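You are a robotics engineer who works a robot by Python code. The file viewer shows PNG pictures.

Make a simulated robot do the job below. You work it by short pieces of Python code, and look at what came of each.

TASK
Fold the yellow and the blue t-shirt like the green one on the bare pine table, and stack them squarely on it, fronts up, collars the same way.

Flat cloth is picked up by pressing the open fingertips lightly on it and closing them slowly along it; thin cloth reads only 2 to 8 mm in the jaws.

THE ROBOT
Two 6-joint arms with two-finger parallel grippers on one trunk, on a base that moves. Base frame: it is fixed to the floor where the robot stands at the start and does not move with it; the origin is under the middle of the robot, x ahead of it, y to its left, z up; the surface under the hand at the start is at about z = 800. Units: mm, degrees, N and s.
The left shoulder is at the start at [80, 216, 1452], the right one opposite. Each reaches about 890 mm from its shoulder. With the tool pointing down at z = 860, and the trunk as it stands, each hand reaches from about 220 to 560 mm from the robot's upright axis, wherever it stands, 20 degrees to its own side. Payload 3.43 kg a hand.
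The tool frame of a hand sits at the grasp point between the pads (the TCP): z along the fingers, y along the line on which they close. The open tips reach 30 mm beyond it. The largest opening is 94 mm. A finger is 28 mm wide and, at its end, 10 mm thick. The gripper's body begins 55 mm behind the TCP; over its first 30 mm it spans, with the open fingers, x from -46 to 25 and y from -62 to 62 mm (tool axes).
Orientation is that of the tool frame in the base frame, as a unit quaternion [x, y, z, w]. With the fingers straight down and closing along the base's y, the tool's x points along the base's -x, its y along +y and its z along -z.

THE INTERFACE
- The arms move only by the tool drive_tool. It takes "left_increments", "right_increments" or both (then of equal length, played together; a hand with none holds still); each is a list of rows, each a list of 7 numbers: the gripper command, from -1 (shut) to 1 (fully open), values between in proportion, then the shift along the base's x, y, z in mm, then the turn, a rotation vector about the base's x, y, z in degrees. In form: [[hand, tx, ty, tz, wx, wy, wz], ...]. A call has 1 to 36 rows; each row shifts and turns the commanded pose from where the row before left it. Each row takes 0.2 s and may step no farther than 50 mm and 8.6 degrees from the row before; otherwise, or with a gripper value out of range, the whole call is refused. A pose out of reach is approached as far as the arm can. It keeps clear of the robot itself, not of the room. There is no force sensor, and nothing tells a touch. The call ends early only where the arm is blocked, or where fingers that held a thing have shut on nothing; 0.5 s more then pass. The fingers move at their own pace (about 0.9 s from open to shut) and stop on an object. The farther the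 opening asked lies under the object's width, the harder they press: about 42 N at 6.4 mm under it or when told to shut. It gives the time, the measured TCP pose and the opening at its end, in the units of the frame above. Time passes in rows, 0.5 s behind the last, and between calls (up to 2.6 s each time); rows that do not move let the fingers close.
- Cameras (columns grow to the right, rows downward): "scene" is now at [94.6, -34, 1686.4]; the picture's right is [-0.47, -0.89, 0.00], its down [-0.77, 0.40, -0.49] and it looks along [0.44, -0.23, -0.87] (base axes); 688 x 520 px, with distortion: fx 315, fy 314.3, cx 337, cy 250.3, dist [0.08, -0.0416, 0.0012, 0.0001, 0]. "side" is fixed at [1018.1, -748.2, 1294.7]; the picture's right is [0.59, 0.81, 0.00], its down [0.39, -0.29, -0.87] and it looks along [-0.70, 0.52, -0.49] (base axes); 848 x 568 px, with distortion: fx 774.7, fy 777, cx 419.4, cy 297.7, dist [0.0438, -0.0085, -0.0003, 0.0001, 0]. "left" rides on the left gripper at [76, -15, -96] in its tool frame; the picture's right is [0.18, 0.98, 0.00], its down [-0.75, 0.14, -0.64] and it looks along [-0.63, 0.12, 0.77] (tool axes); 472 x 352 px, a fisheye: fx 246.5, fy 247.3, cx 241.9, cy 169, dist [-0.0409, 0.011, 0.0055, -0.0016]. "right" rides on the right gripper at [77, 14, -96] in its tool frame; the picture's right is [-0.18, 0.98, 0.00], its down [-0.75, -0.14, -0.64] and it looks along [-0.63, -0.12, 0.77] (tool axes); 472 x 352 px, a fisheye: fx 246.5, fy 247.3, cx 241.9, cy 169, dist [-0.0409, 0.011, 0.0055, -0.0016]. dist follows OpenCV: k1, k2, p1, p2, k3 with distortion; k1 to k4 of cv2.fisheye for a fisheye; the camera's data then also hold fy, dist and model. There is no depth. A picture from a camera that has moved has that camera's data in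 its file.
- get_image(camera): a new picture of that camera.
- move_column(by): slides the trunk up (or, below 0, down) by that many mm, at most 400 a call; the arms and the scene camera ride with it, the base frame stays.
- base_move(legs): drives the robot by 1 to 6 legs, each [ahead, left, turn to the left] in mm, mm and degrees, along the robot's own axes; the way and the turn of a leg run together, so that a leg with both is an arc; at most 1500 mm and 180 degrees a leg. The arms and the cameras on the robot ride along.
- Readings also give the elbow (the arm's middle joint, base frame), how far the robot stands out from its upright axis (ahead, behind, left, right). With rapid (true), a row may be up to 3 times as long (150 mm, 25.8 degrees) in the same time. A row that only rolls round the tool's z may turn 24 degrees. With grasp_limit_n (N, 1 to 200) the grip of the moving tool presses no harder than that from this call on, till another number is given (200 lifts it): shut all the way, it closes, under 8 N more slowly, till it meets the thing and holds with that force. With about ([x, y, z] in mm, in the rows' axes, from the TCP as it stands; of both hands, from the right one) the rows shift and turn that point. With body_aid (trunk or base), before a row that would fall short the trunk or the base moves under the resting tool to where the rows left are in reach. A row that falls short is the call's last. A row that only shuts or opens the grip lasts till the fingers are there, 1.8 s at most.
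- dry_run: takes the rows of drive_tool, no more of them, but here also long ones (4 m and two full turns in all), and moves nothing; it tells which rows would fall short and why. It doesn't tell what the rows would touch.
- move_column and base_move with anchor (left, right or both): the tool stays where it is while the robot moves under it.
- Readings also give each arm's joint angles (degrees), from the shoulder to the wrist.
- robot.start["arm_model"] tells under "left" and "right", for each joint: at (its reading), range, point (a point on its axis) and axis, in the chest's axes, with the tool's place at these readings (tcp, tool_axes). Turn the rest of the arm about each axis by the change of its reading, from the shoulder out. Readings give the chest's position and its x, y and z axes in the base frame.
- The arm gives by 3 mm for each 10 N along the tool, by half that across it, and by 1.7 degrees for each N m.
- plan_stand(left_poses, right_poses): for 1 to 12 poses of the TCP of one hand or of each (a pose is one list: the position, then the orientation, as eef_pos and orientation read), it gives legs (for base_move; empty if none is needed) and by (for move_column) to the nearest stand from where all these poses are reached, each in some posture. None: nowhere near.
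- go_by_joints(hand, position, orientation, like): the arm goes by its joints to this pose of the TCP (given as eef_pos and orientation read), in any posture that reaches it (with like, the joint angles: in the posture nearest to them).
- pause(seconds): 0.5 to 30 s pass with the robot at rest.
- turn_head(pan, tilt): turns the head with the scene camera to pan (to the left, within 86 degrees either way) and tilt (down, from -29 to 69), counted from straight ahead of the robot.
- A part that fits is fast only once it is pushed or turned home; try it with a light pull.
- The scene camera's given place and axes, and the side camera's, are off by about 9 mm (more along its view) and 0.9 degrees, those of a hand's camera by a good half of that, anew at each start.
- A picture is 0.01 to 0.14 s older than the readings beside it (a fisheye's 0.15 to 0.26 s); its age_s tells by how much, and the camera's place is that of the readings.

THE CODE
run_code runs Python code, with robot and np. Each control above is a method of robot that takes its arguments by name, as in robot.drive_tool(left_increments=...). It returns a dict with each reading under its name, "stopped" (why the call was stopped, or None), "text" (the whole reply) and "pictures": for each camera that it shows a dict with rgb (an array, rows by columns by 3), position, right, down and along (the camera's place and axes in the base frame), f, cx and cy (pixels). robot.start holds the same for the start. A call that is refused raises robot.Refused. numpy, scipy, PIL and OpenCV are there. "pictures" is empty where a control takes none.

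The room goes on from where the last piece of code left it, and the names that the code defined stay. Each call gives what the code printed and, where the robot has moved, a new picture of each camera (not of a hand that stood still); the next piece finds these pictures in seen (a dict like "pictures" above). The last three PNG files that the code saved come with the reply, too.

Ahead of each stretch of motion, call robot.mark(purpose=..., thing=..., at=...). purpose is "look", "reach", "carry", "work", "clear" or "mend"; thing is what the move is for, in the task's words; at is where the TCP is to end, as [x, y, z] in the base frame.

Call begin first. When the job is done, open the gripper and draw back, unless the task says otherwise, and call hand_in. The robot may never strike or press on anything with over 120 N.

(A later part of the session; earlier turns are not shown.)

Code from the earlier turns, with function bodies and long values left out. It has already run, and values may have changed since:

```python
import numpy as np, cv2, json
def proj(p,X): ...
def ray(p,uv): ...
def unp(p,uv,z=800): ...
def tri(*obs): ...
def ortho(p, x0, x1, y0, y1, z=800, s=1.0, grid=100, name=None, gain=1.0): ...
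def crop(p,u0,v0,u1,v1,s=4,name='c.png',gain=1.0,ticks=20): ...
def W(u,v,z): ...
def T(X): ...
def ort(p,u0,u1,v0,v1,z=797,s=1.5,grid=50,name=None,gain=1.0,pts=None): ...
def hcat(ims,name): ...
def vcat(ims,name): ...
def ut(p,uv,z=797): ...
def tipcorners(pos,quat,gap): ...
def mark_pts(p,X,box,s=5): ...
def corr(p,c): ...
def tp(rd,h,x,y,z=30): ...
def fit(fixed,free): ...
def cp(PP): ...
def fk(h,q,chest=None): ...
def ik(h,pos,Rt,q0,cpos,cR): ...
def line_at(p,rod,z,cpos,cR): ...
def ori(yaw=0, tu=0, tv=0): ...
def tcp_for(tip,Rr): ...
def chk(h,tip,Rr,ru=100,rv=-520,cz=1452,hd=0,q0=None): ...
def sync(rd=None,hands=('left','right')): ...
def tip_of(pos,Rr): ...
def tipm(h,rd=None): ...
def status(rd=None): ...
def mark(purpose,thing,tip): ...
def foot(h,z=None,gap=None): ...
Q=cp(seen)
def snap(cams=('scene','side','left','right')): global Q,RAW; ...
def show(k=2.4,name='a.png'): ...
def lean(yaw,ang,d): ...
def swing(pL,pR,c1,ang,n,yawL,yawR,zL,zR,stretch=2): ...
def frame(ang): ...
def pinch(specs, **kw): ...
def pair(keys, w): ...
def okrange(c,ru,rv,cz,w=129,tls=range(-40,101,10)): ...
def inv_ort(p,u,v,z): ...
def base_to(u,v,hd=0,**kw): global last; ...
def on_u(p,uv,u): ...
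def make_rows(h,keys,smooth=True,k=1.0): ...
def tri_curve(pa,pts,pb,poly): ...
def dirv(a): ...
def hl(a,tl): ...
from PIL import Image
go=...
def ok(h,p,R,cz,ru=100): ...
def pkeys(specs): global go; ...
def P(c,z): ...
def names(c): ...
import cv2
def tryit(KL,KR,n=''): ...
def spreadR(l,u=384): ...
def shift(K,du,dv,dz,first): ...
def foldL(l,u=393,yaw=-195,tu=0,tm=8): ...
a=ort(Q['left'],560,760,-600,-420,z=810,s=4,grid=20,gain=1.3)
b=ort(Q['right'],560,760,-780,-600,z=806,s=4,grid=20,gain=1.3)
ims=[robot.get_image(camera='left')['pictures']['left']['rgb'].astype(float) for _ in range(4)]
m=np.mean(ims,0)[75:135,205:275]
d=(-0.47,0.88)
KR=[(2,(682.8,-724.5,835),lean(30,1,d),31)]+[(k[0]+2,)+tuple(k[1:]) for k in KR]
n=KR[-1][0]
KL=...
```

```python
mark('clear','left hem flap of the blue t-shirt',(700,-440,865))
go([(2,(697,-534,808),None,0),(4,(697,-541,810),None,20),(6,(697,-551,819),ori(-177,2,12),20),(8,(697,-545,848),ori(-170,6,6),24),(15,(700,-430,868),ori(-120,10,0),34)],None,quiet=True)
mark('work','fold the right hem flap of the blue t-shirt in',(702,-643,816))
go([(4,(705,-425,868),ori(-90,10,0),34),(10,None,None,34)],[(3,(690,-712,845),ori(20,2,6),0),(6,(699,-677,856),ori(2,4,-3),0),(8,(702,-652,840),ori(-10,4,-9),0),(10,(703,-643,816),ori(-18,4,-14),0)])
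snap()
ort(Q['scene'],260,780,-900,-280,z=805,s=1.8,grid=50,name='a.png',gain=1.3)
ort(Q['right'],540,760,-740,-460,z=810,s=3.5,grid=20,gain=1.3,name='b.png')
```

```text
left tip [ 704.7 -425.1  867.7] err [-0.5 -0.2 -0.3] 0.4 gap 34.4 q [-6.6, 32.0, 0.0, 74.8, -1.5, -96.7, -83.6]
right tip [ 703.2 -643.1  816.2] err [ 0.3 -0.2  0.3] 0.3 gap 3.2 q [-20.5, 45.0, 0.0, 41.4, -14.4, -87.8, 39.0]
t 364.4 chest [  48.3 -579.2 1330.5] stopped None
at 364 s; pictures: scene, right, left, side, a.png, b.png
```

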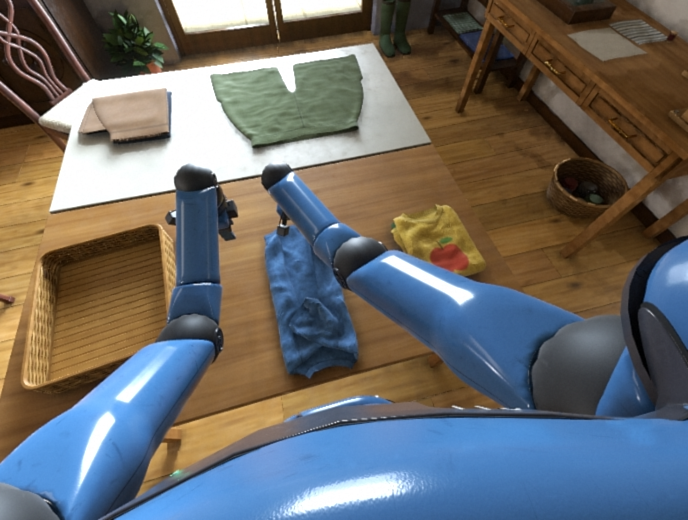

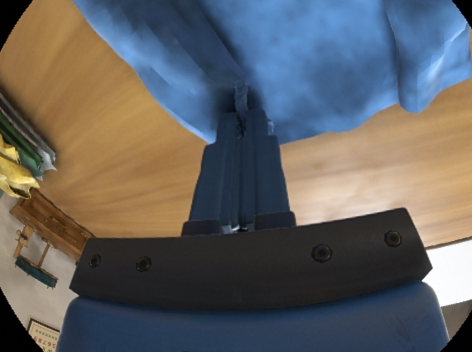

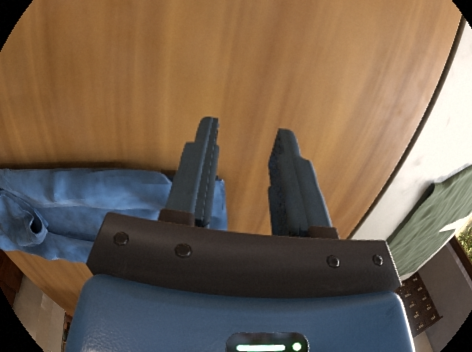

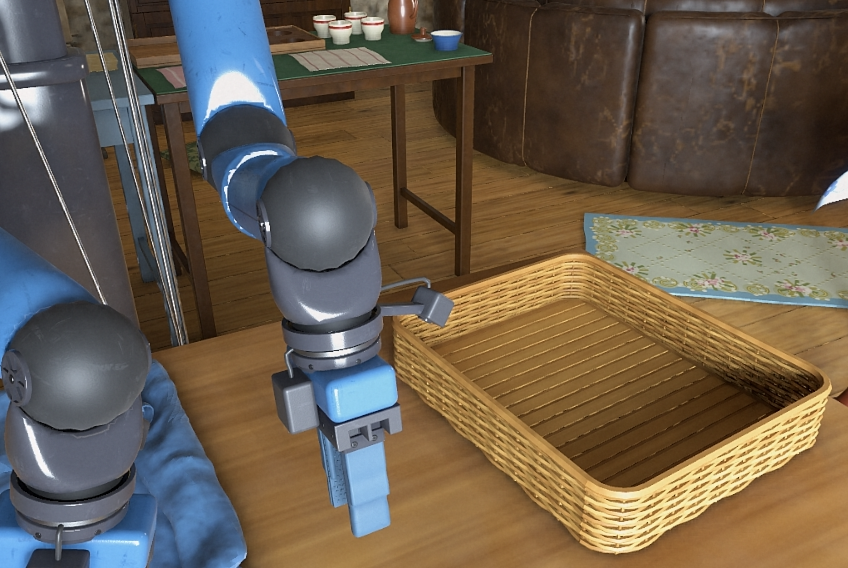

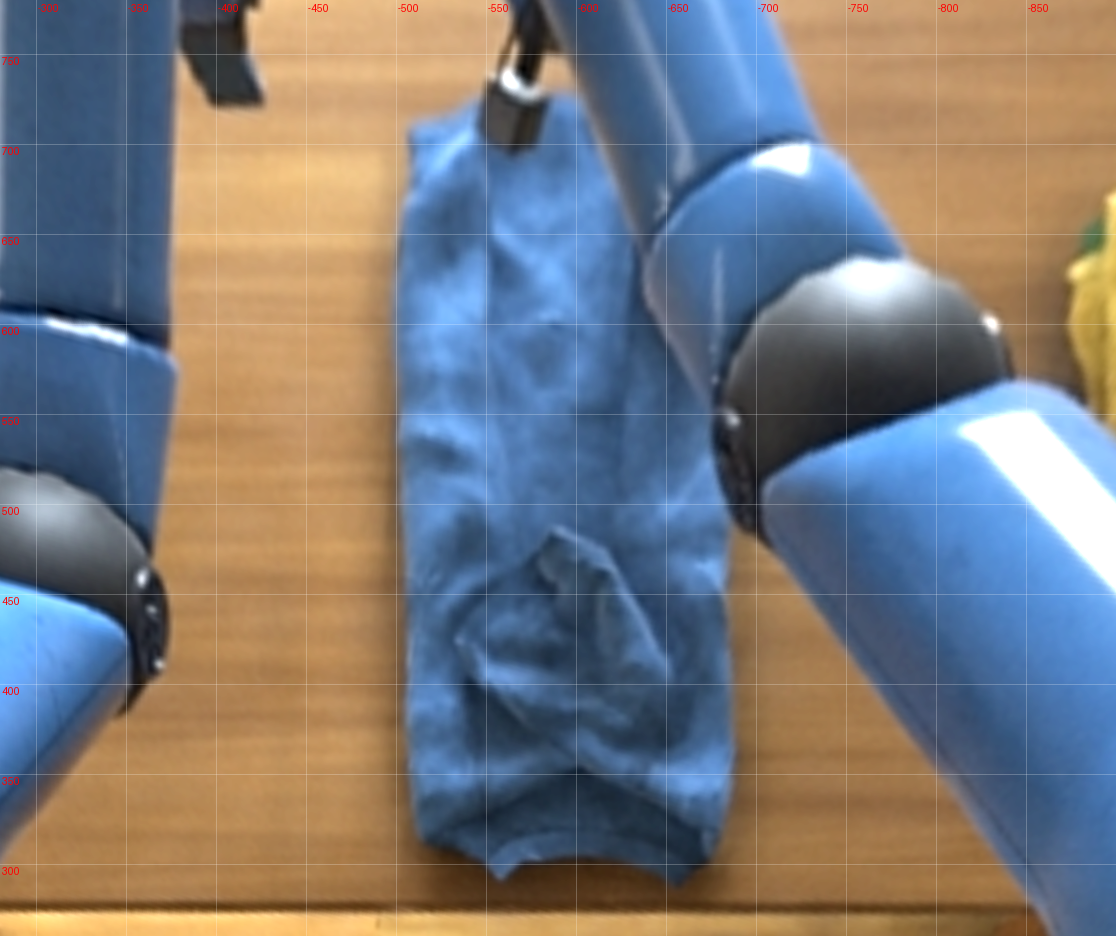

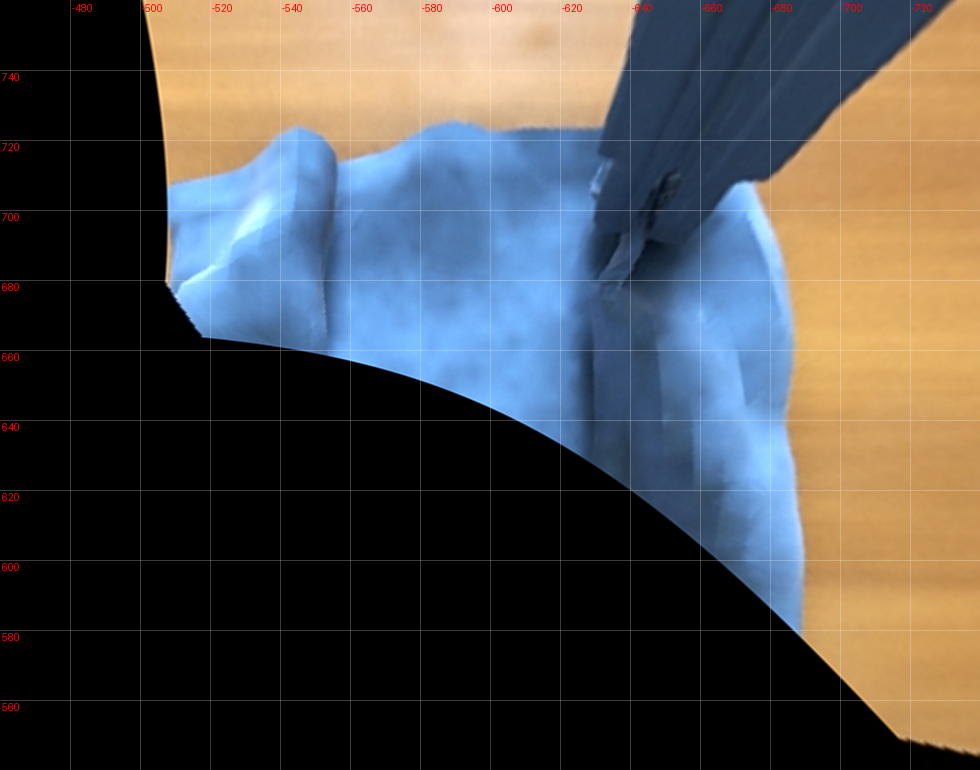

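```python
go(None,[(2,(702,-637,809),None,0),(4,(702,-630,811),None,20),(6,(702,-619,820),ori(-18,5,-12),20),(8,(702,-626,850),ori(-8,8,-6),24)],quiet=True)
mark('reach','hem of the blue t-shirt',(700,-660,860))
go([(6,None,None,34),(12,(700,-526,862),ori(-90,8,0),36)],[(4,(702,-660,868),ori(25,9,0),30),(12,(700,-658,862),ori(90,8,0),36)])
snap()
ort(Q['scene'],260,780,-900,-280,z=808,s=1.8,grid=50,name='a.png',gain=1.3)
a=ort(Q['left'],600,760,-610,-470,z=810,s=5,grid=20,gain=1.3)
b=ort(Q['right'],600,760,-720,-580,z=810,s=5,grid=20,gain=1.3)
hcat([a,b],'b.png')
```

```text
left tip [ 699.2 -526.5  861.6] err [-0.8 -0.8 -0.4] 0.6 gap 34.4 q [-17.0, 36.4, 0.0, 66.3, -2.8, -95.2, -73.3]
right tip [ 699.5 -658.8  862.1] err [-0.4 -0.6  0.1] 0.5 gap 35.2 q [-14.4, 35.2, 0.0, 68.6, -2.3, -96.1, -76.3]
t 369.4 chest [  48.5 -579.3 1330.5] stopped None
at 369 s; pictures: scene, right, left, side, a.png, b.png
```

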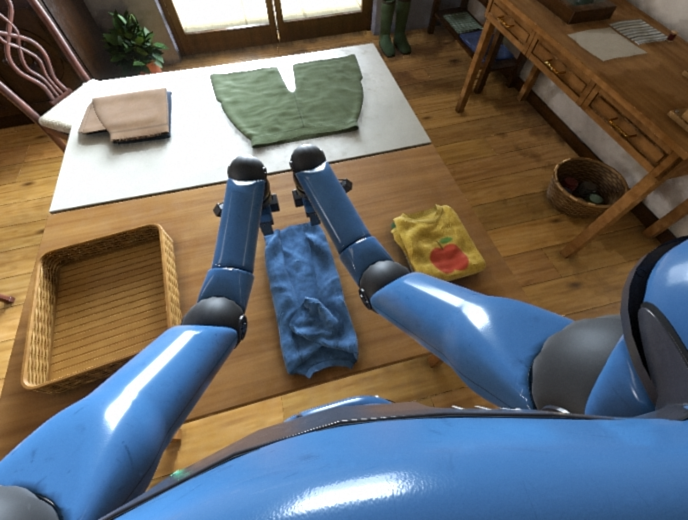

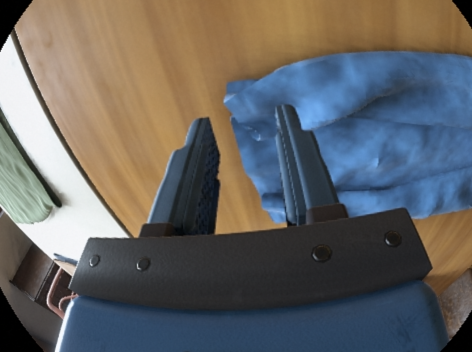

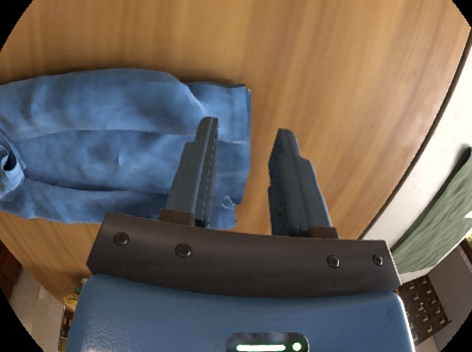

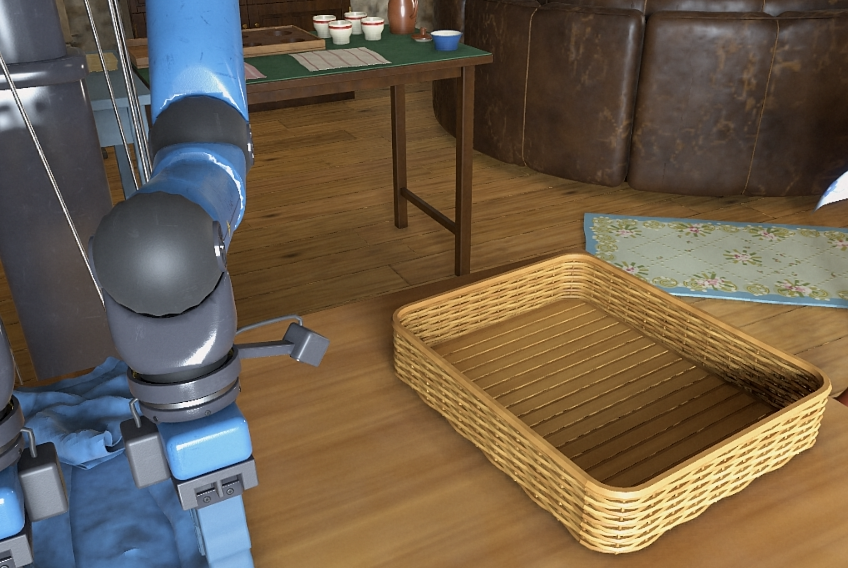

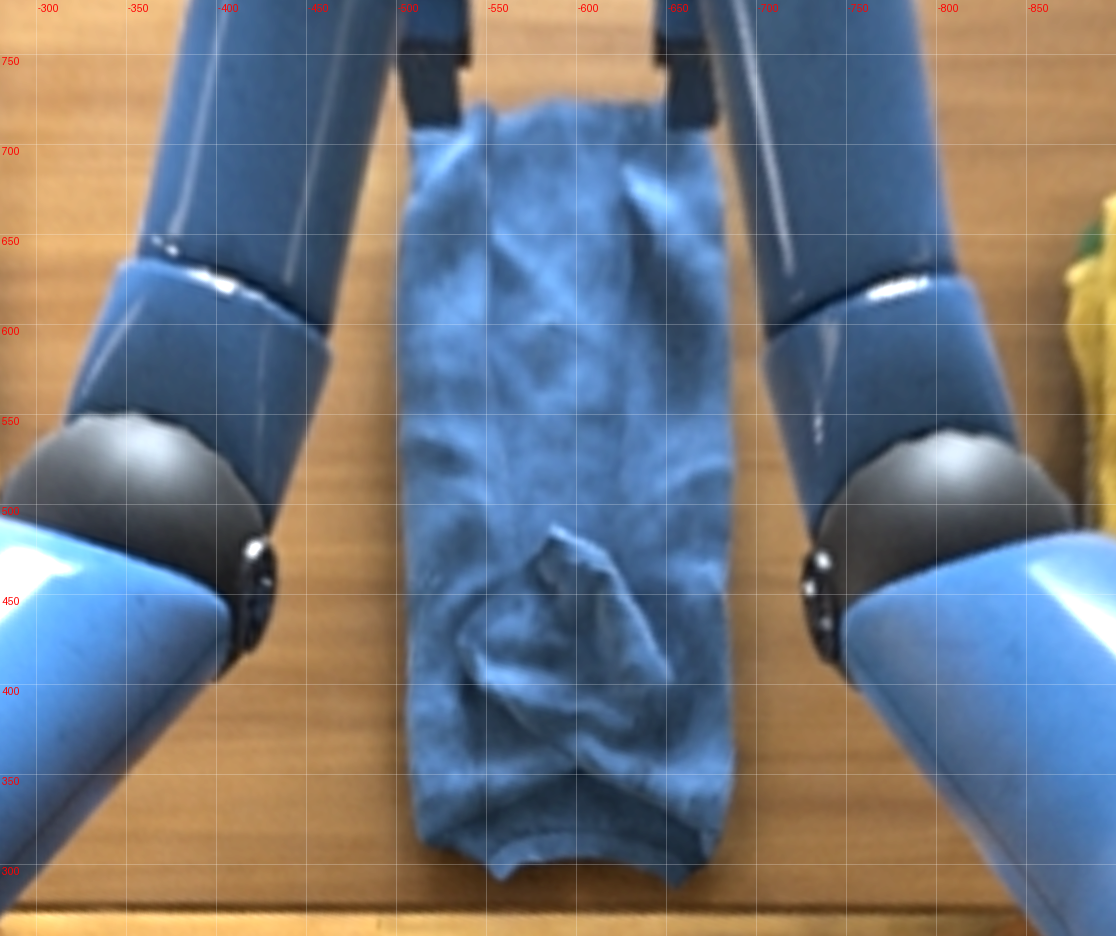

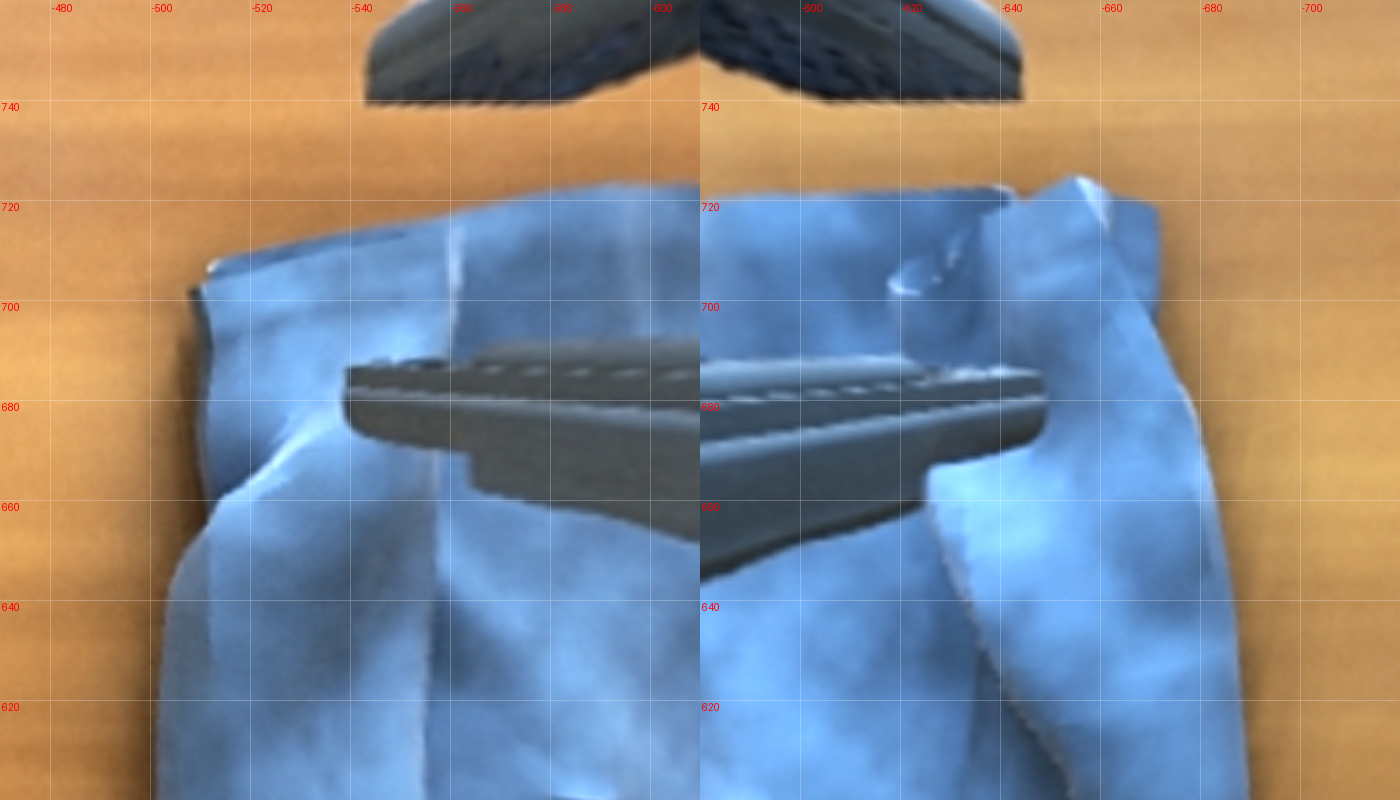

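```python
mark('reach','hem of the blue t-shirt',(700,-527,802))
KL,KR=pkeys({'left':((700,-527),(-1,0),-90,32,805.5,9),'right':((713,-656),(-1,0),90,34,806.5,10)})
KL=[(2,(700,-527,832),ori(-90,-3),32)]+[(k[0]+2,)+tuple(k[1:]) for k in KL]
KR=[(2,(713,-656,834),ori(90,-3),34)]+[(k[0]+2,)+tuple(k[1:]) for k in KR]
tryit(KL,KR)
```

```text
rows 13 max step 17.6 5.5 left hand would fall short: row 4, 5 (row 4: the arm is stretched; short by 5.0 mm and 2.0 degrees; another posture of the arm reaches the last pose; with body_aid the robot looks for a place from which the rows are in reach)
right hand would fall short: row 4, 5 (row 4: the arm is stretched; short by 11.0 mm and 4.0 degrees; the last pose is in reach with the trunk moved by -50.0 mm; with body_aid the robot looks for a place from which the rows are in reach)
at 369 s; pictures: scene, side
```

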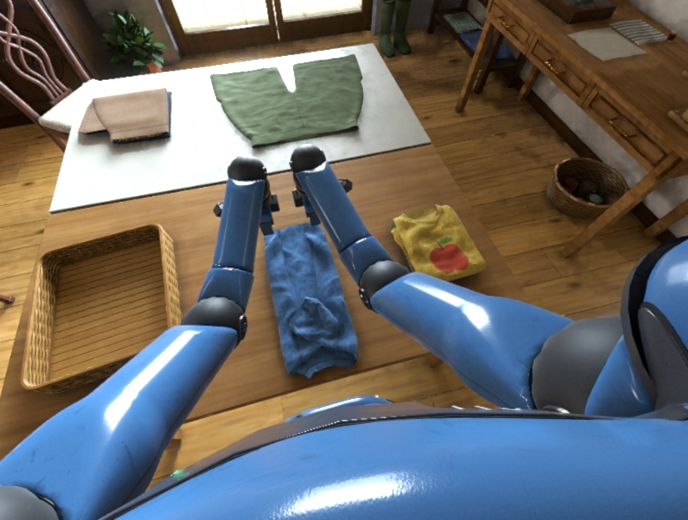

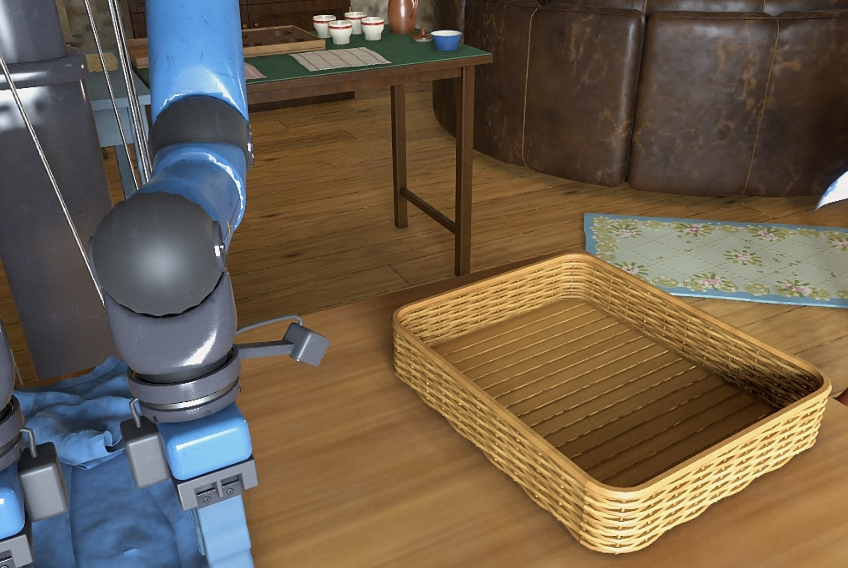

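```python
go([(2,(700,-527,834),ori(-90,1),32)],[(2,(713,-656,836),ori(90,1),34)],quiet=True)
last=robot.move_column(by=-55,anchor='both'); sync()
KL,KR=pkeys({'left':((700,-527),(-1,0),-90,32,805.5,9),'right':((713,-656),(-1,0),90,34,806.5,10)})
KL=[(k[0]+1,)+tuple(k[1:]) for k in KL]; KR=[(k[0]+1,)+tuple(k[1:]) for k in KR]
go(KL,KR,smooth=False)
snap()
Image.fromarray(np.hstack([Q['left']['rgb'],Q['right']['rgb']])).resize((1416,528)).save('c.png')
```

```text
left tip [ 687.1 -527.7  804.8] err [ 0.8 -0.7  1.1] 0.2 gap 4.4 q [-15.3, 49.2, 0.0, 42.3, 2.5, -99.9, -74.3]
right tip [ 699.3 -655.6  805.8] err [1.  0.2 1.2] 0.3 gap 4.8 q [-12.8, 52.8, 0.0, 35.2, 2.5, -97.6, -77.1]
t 375.6 chest [  47.9 -579.1 1274.4] stopped None
at 376 s; pictures: scene, right, left, side, c.png
```

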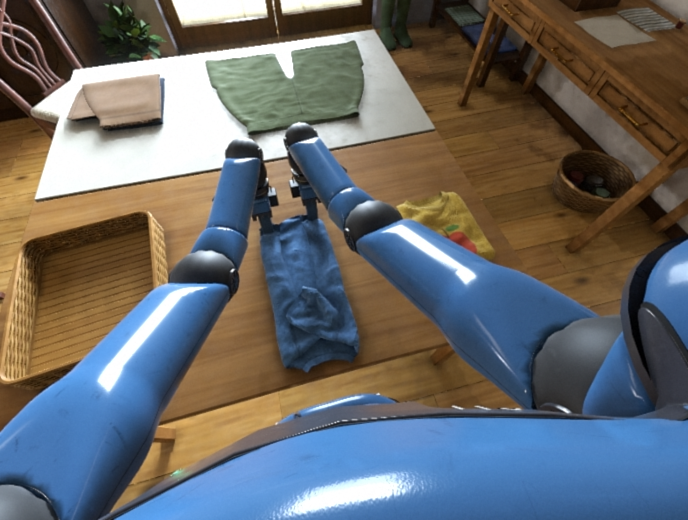

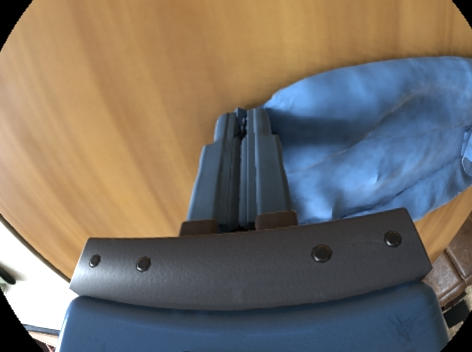

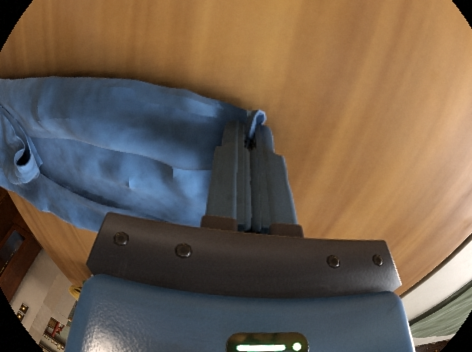

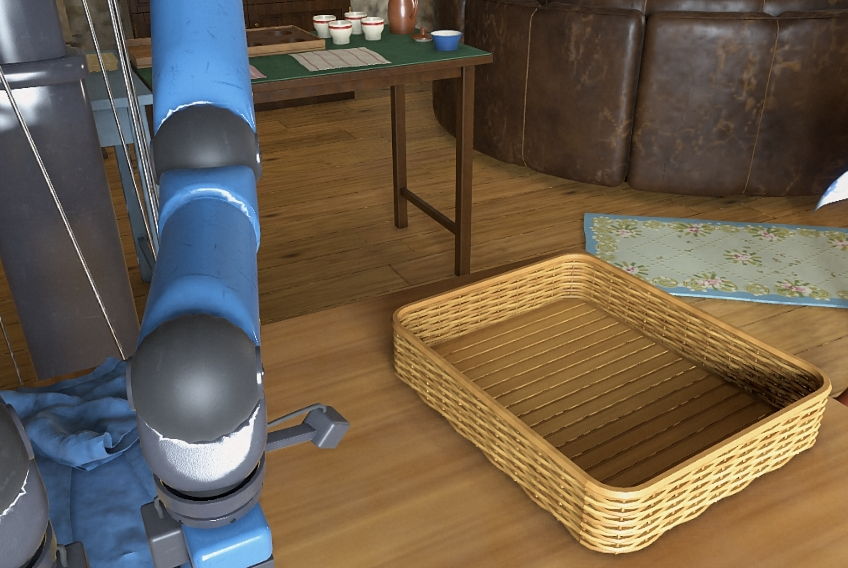

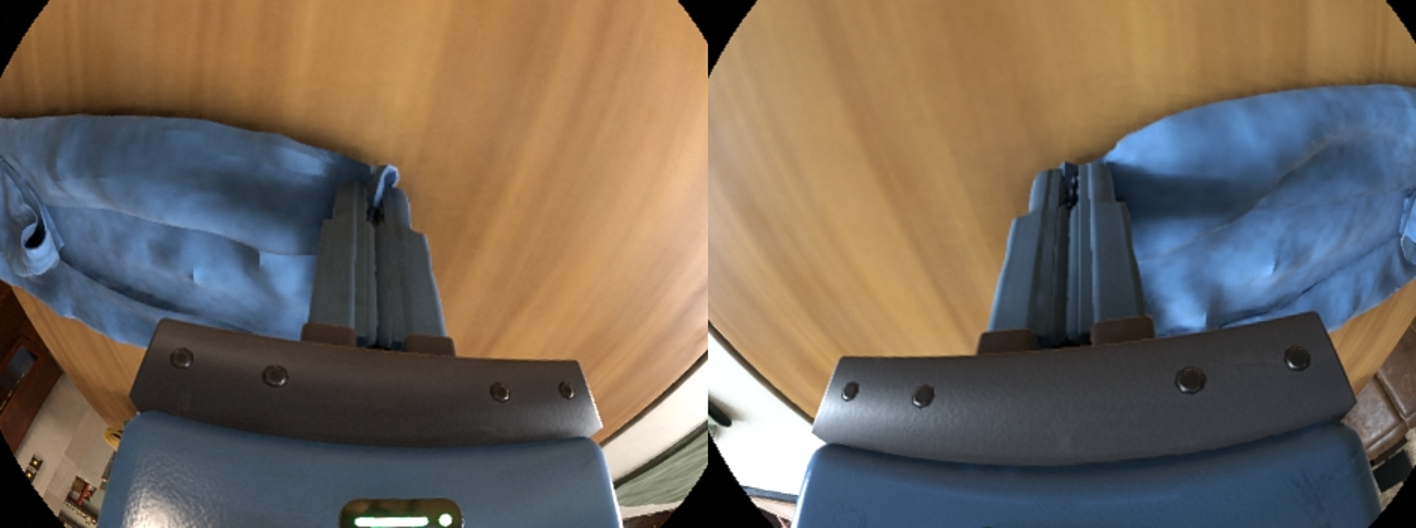

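```python
mark('work','fold the blue t-shirt in half',(345,-597,822))
def hp(row,u,vc,z,l,g,sk): return (row,(u-sk,vc+64.5,z),ori(-90,l),g),(row,(u+sk,vc-64.5,z),ori(90,l),g)
def two(lst):
    A=[hp(*k) for k in lst]; return [a[0] for a in A],[a[1] for a in A]
go(*two([(2,688,-592,830,-1,0,6),(4,668,-592,868,12,0,6)]),quiet=True)
last=robot.move_column(by=165,anchor='both'); sync()
arc=[(3,610,-593,925,15,0,4),(6,525,-594,950,16,0,1),(9,440,-595,925,16,0,-2),(12,378,-596,870,16,0,-4),(15,347,-597,826,17,0,-4)]
go(*two(arc))
snap()
ort(Q['scene'],240,640,-800,-400,z=815,s=2.5,grid=50,name='a.png',gain=1.3)
Image.fromarray(np.hstack([Q['left']['rgb'],Q['right']['rgb']])).resize((1416,528)).save('c.png')
```

```text
left tip [ 351.7 -533.1  826. ] err [ 0.6 -0.6  0. ] 0.2 gap 4.0 q [-47.8, -19.9, 0.0, 110.2, -13.0, -79.0, -40.9]
right tip [ 343.7 -661.9  826.3] err [ 0.5 -0.3  0.2] 0.4 gap 4.4 q [-42.6, -24.9, 0.0, 113.6, -12.1, -76.2, -45.7]
t 385.6 chest [  48.3 -579.1 1439.1] stopped None
at 386 s; pictures: scene, right, left, side, a.png, c.png
```

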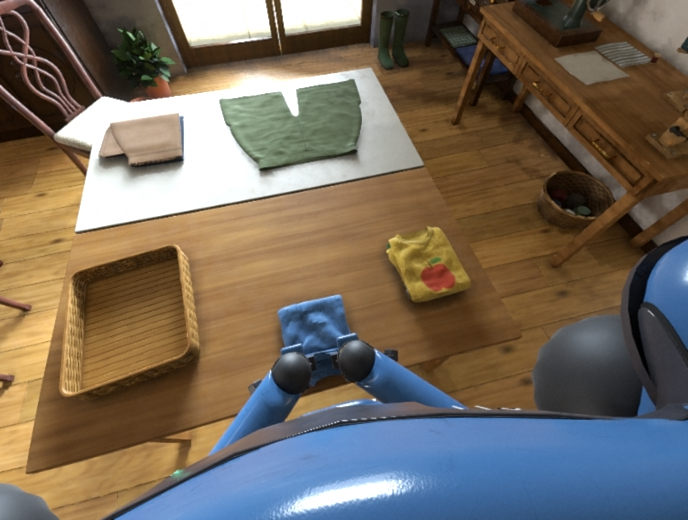

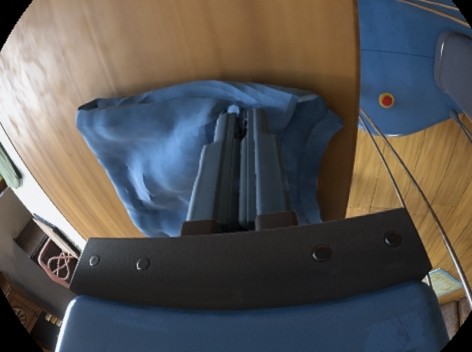

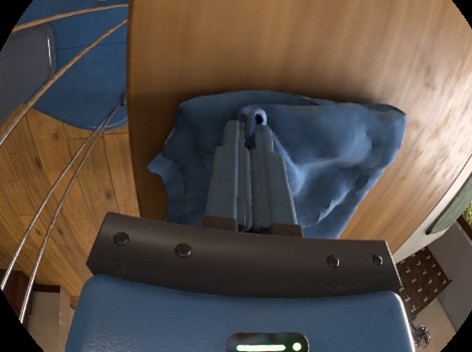

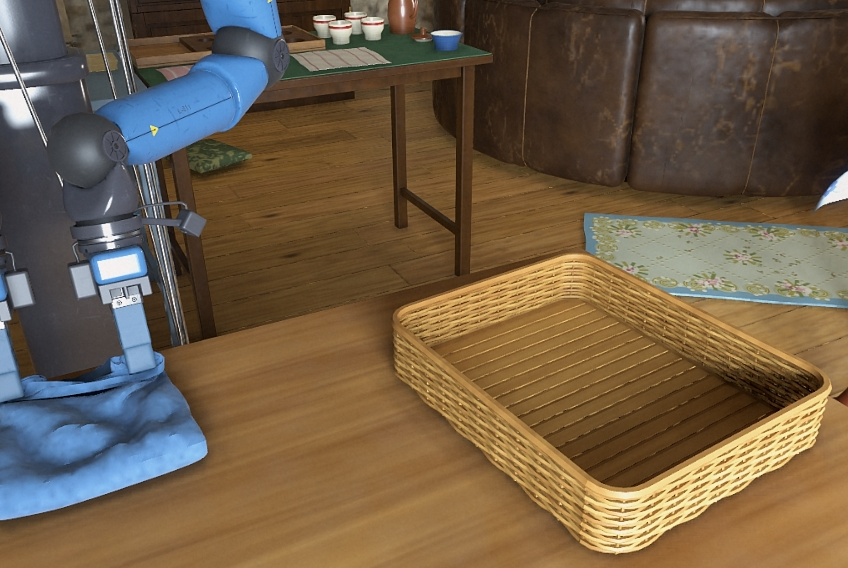

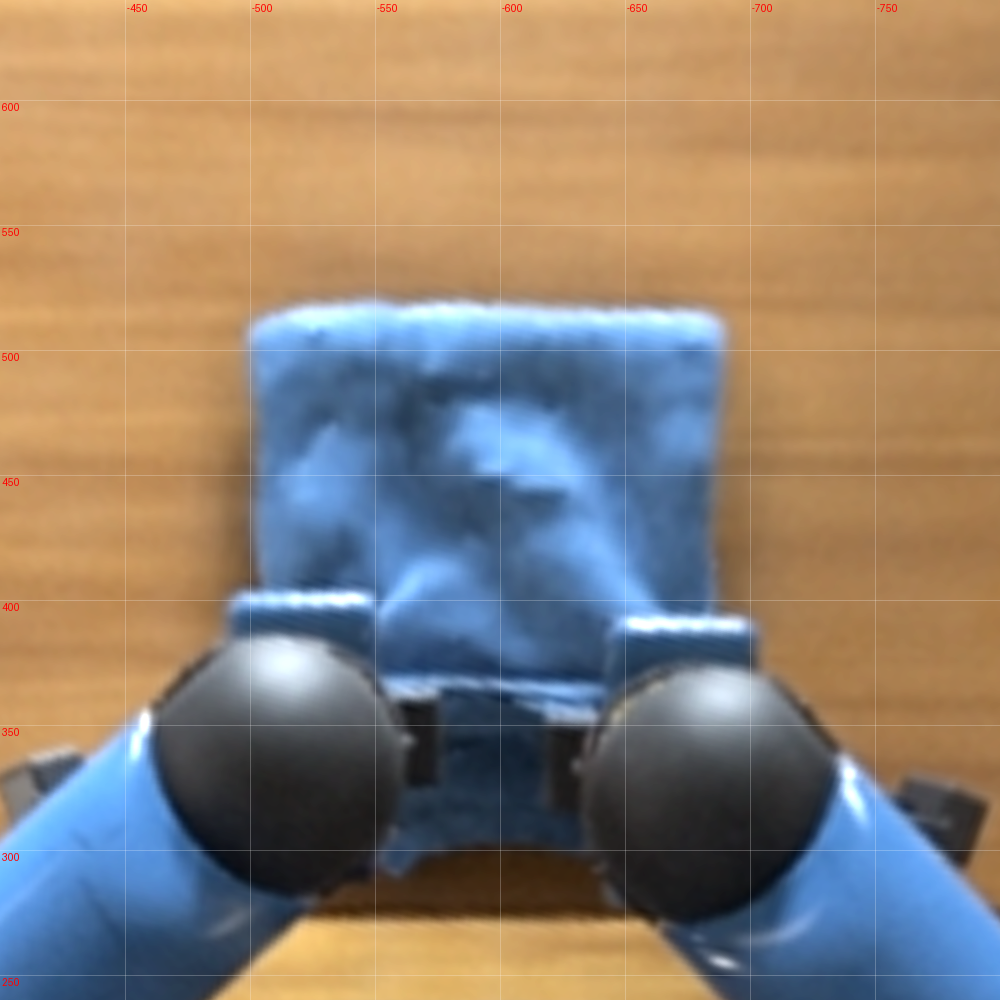

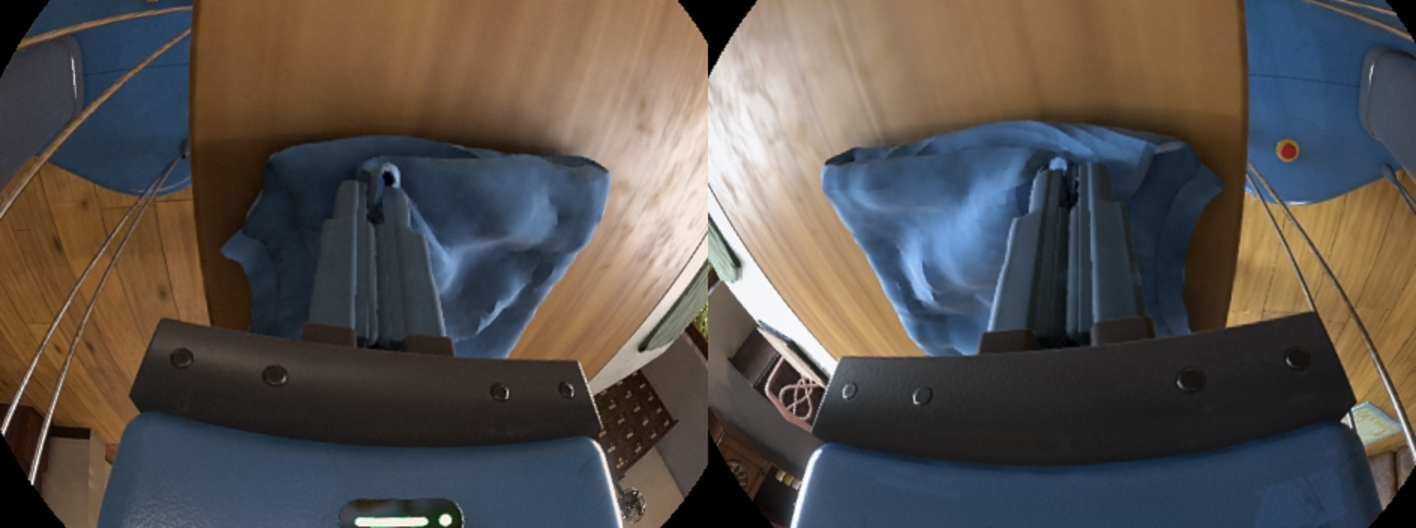

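```python
mark('clear','hem of the blue t-shirt',(322,-597,850))
go(*two([(2,339,-597,819,17,0,-4),(4,336,-597,821,13,20,-4),(7,314,-597,822,3,20,-4),(9,320,-597,858,3,24,-3)]),quiet=True)
mark('reach','folded edge of the blue t-shirt',(497,-596,870))
go(*two([(2,360,-597,882,2,32,-2),(7,497,-595,872,-4,46,0)]))
snap()
ort(Q['scene'],240,640,-800,-400,z=818,s=2.5,grid=50,name='a.png',gain=1.3)
a=ort(Q['left'],270,560,-640,-470,z=815,s=3,grid=20,gain=1.4)
b=ort(Q['right'],270,560,-720,-550,z=815,s=3,grid=20,gain=1.4)
hcat([a,b],'b.png')
crop(Q['side'],0,340,260,540,s=4,name='c.png',gain=1.2)
```

```text
left tip [ 497.  -530.8  872.1] err [-0.1 -0.3  0.1] 0.3 gap 46.4 q [-23.5, 10.2, 0.0, 89.6, 1.5, -103.3, -66.4]
right tip [ 497.1 -659.7  872.9] err [ 0.  -0.1  0.9] 0.2 gap 46.4 q [-19.4, 8.5, 0.0, 91.9, 1.2, -104.2, -70.4]
t 390.4 chest [  47.3 -579.1 1439.1] stopped None
at 390 s; pictures: scene, right, left, side, a.png, b.png, c.png
```

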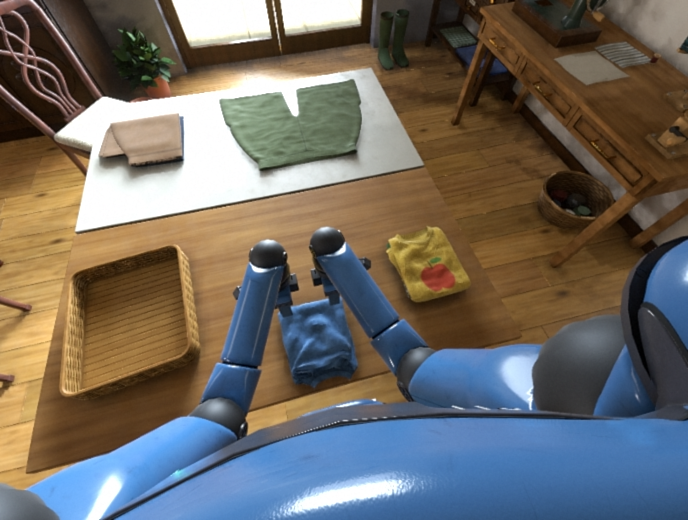

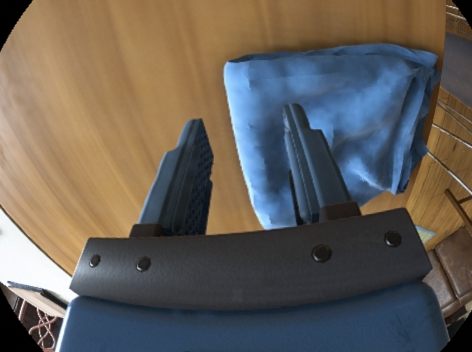

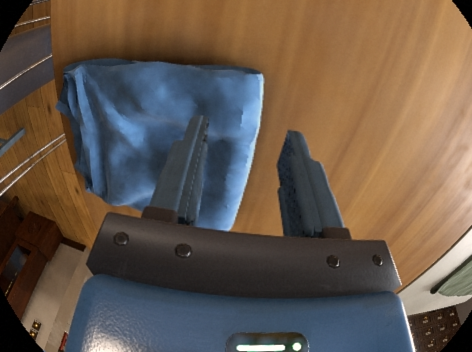

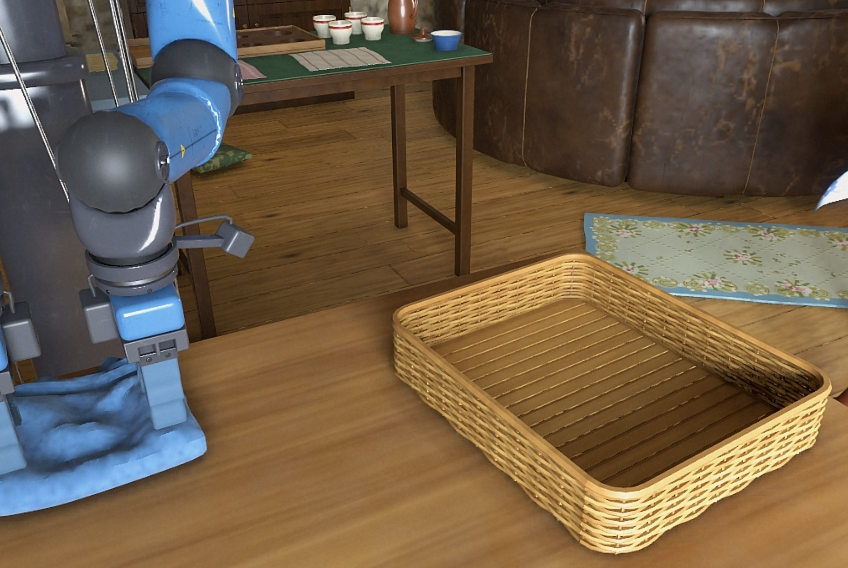

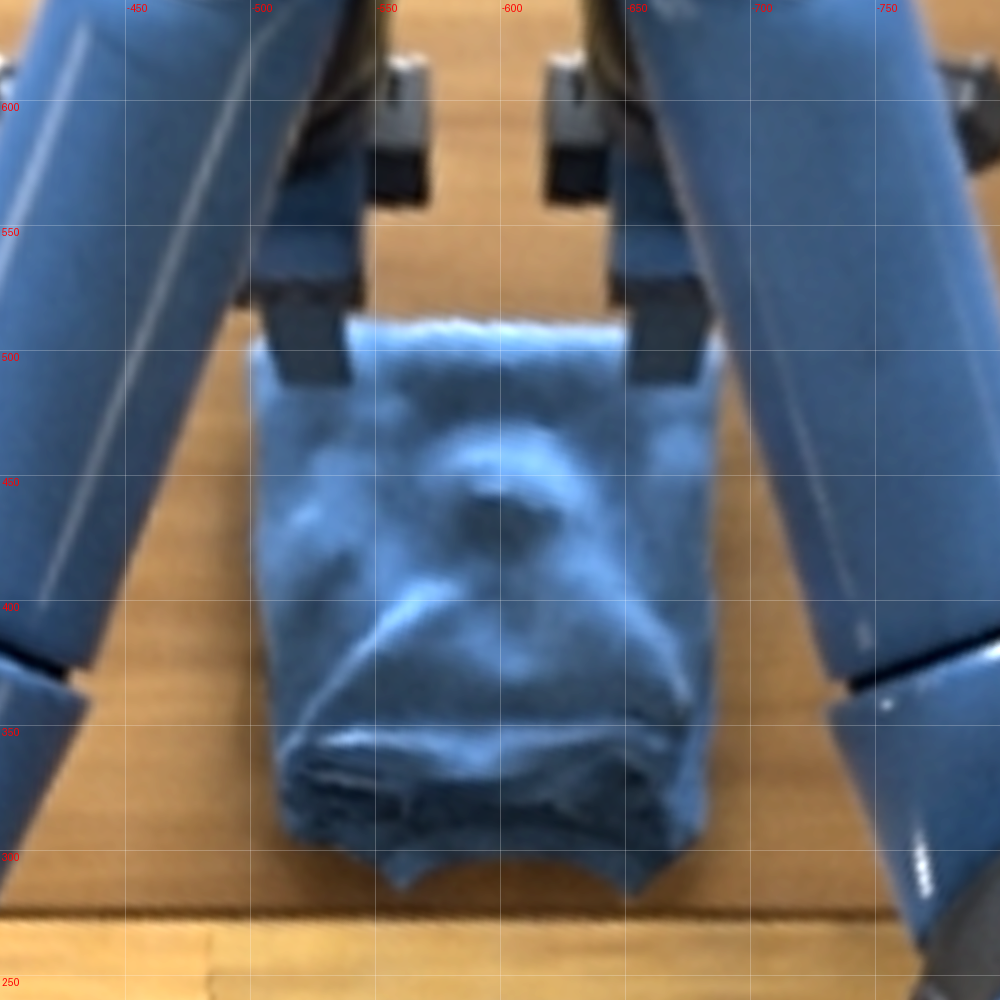

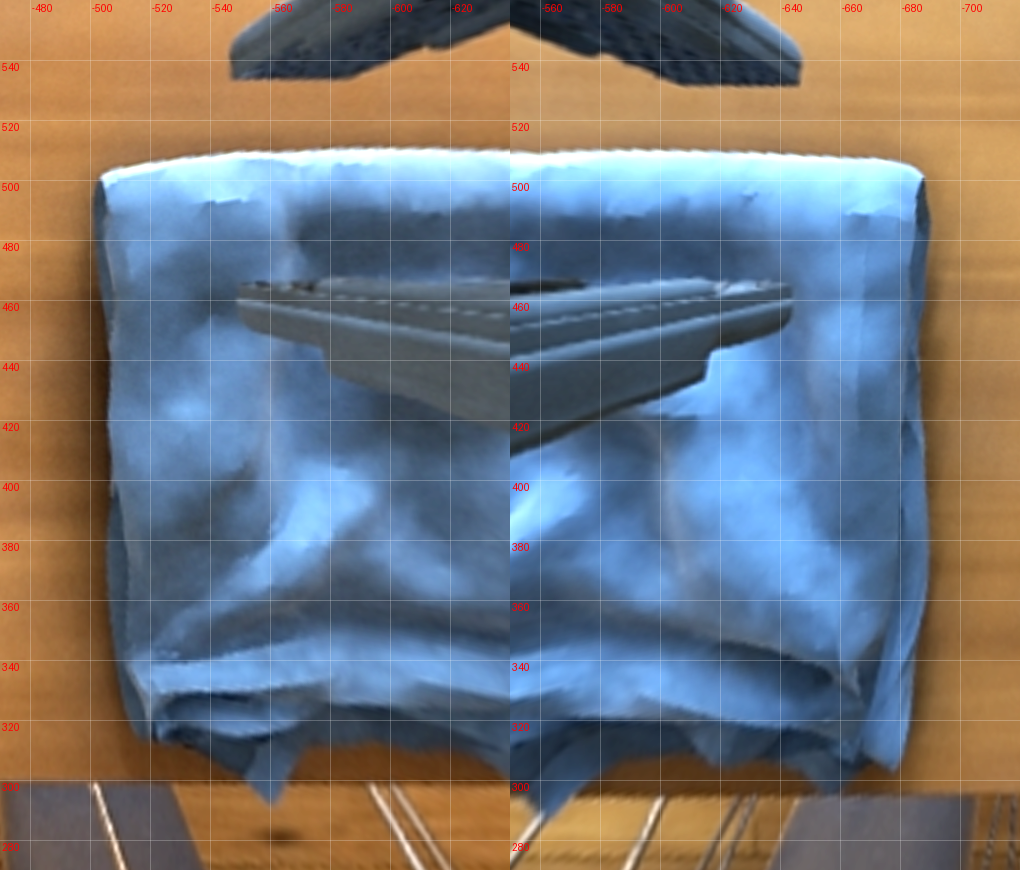

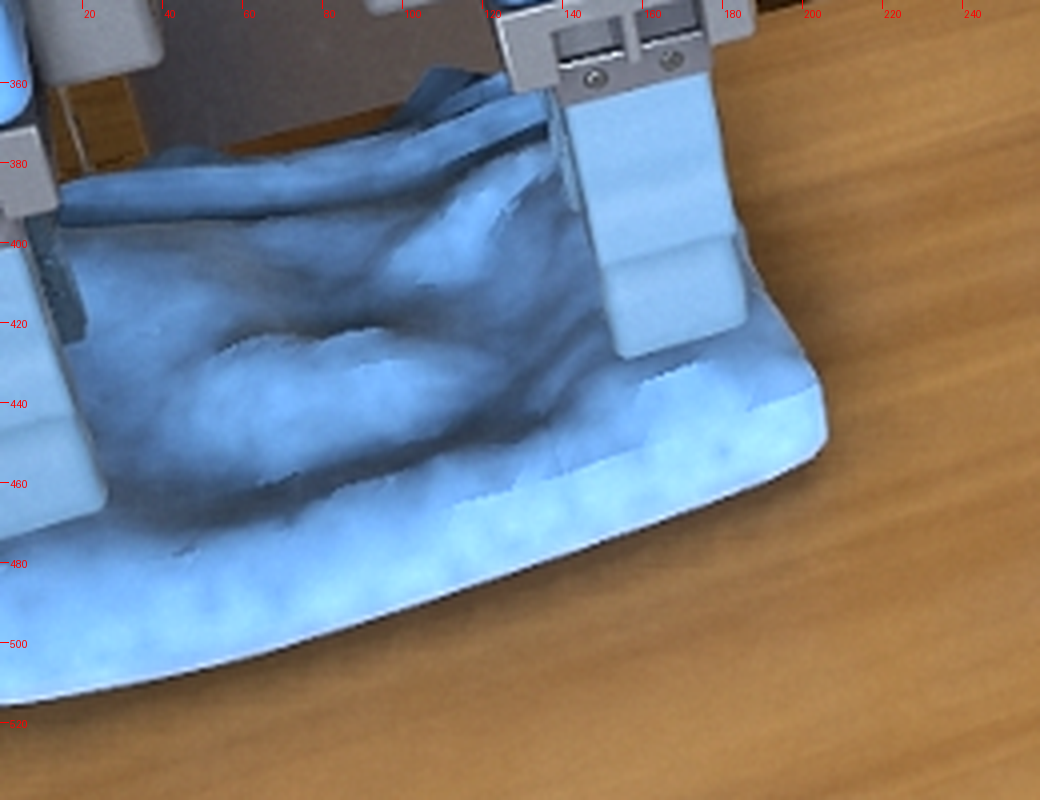

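```python
mark('reach','folded edge of the blue t-shirt',(495,-594,803))
KL,KR=pkeys({'left':((494.5,-530.5),(-1,0),-90,46,809.5,11),'right':((495,-658.5),(-1,0),90,46,809.5,11)})
KL=[(2,(494.5,-530.5,842),ori(-90,-10),46)]+[(k[0]+2,)+tuple(k[1:]) for k in KL]
KR=[(2,(495,-658.5,842),ori(90,-10),46)]+[(k[0]+2,)+tuple(k[1:]) for k in KR]
for k in KL: print(k[0],None if k[1] is None else np.round(k[1],1),k[3])
go(KL,KR,smooth=False)
snap()
Image.fromarray(np.hstack([Q['left']['rgb'],Q['right']['rgb']])).resize((1416,528)).save('c.png')
```

```text
2 [ 494.5 -530.5  842. ] 46
4 [ 494.5 -530.5  814.5] 46
5 [ 494.5 -530.5  803.4] 46
6 [ 494.  -530.5  803.5] 41
11 [ 481.6 -530.5  806.1] 13
12 [ 478.4 -530.5  806.8] 0
13 [ 475.6 -530.5  807.3] 0
14 [ 474.3 -530.5  807.6] 0
15 None 0
left tip [ 476.6 -531.1  810.4] err [ 2.  -0.6  2.8] 0.5 gap 7.6 q [-23.2, 11.8, 0.0, 75.7, 4.0, -97.3, -66.7]
right tip [ 476.3 -658.6  809.2] err [ 1.3 -0.1  1.6] 0.4 gap 7.6 q [-19.2, 9.9, 0.0, 78.0, 3.6, -97.9, -70.7]
t 394.0 chest [  47.4 -579.1 1439.1] stopped None
at 394 s; pictures: scene, right, left, side, c.png
```

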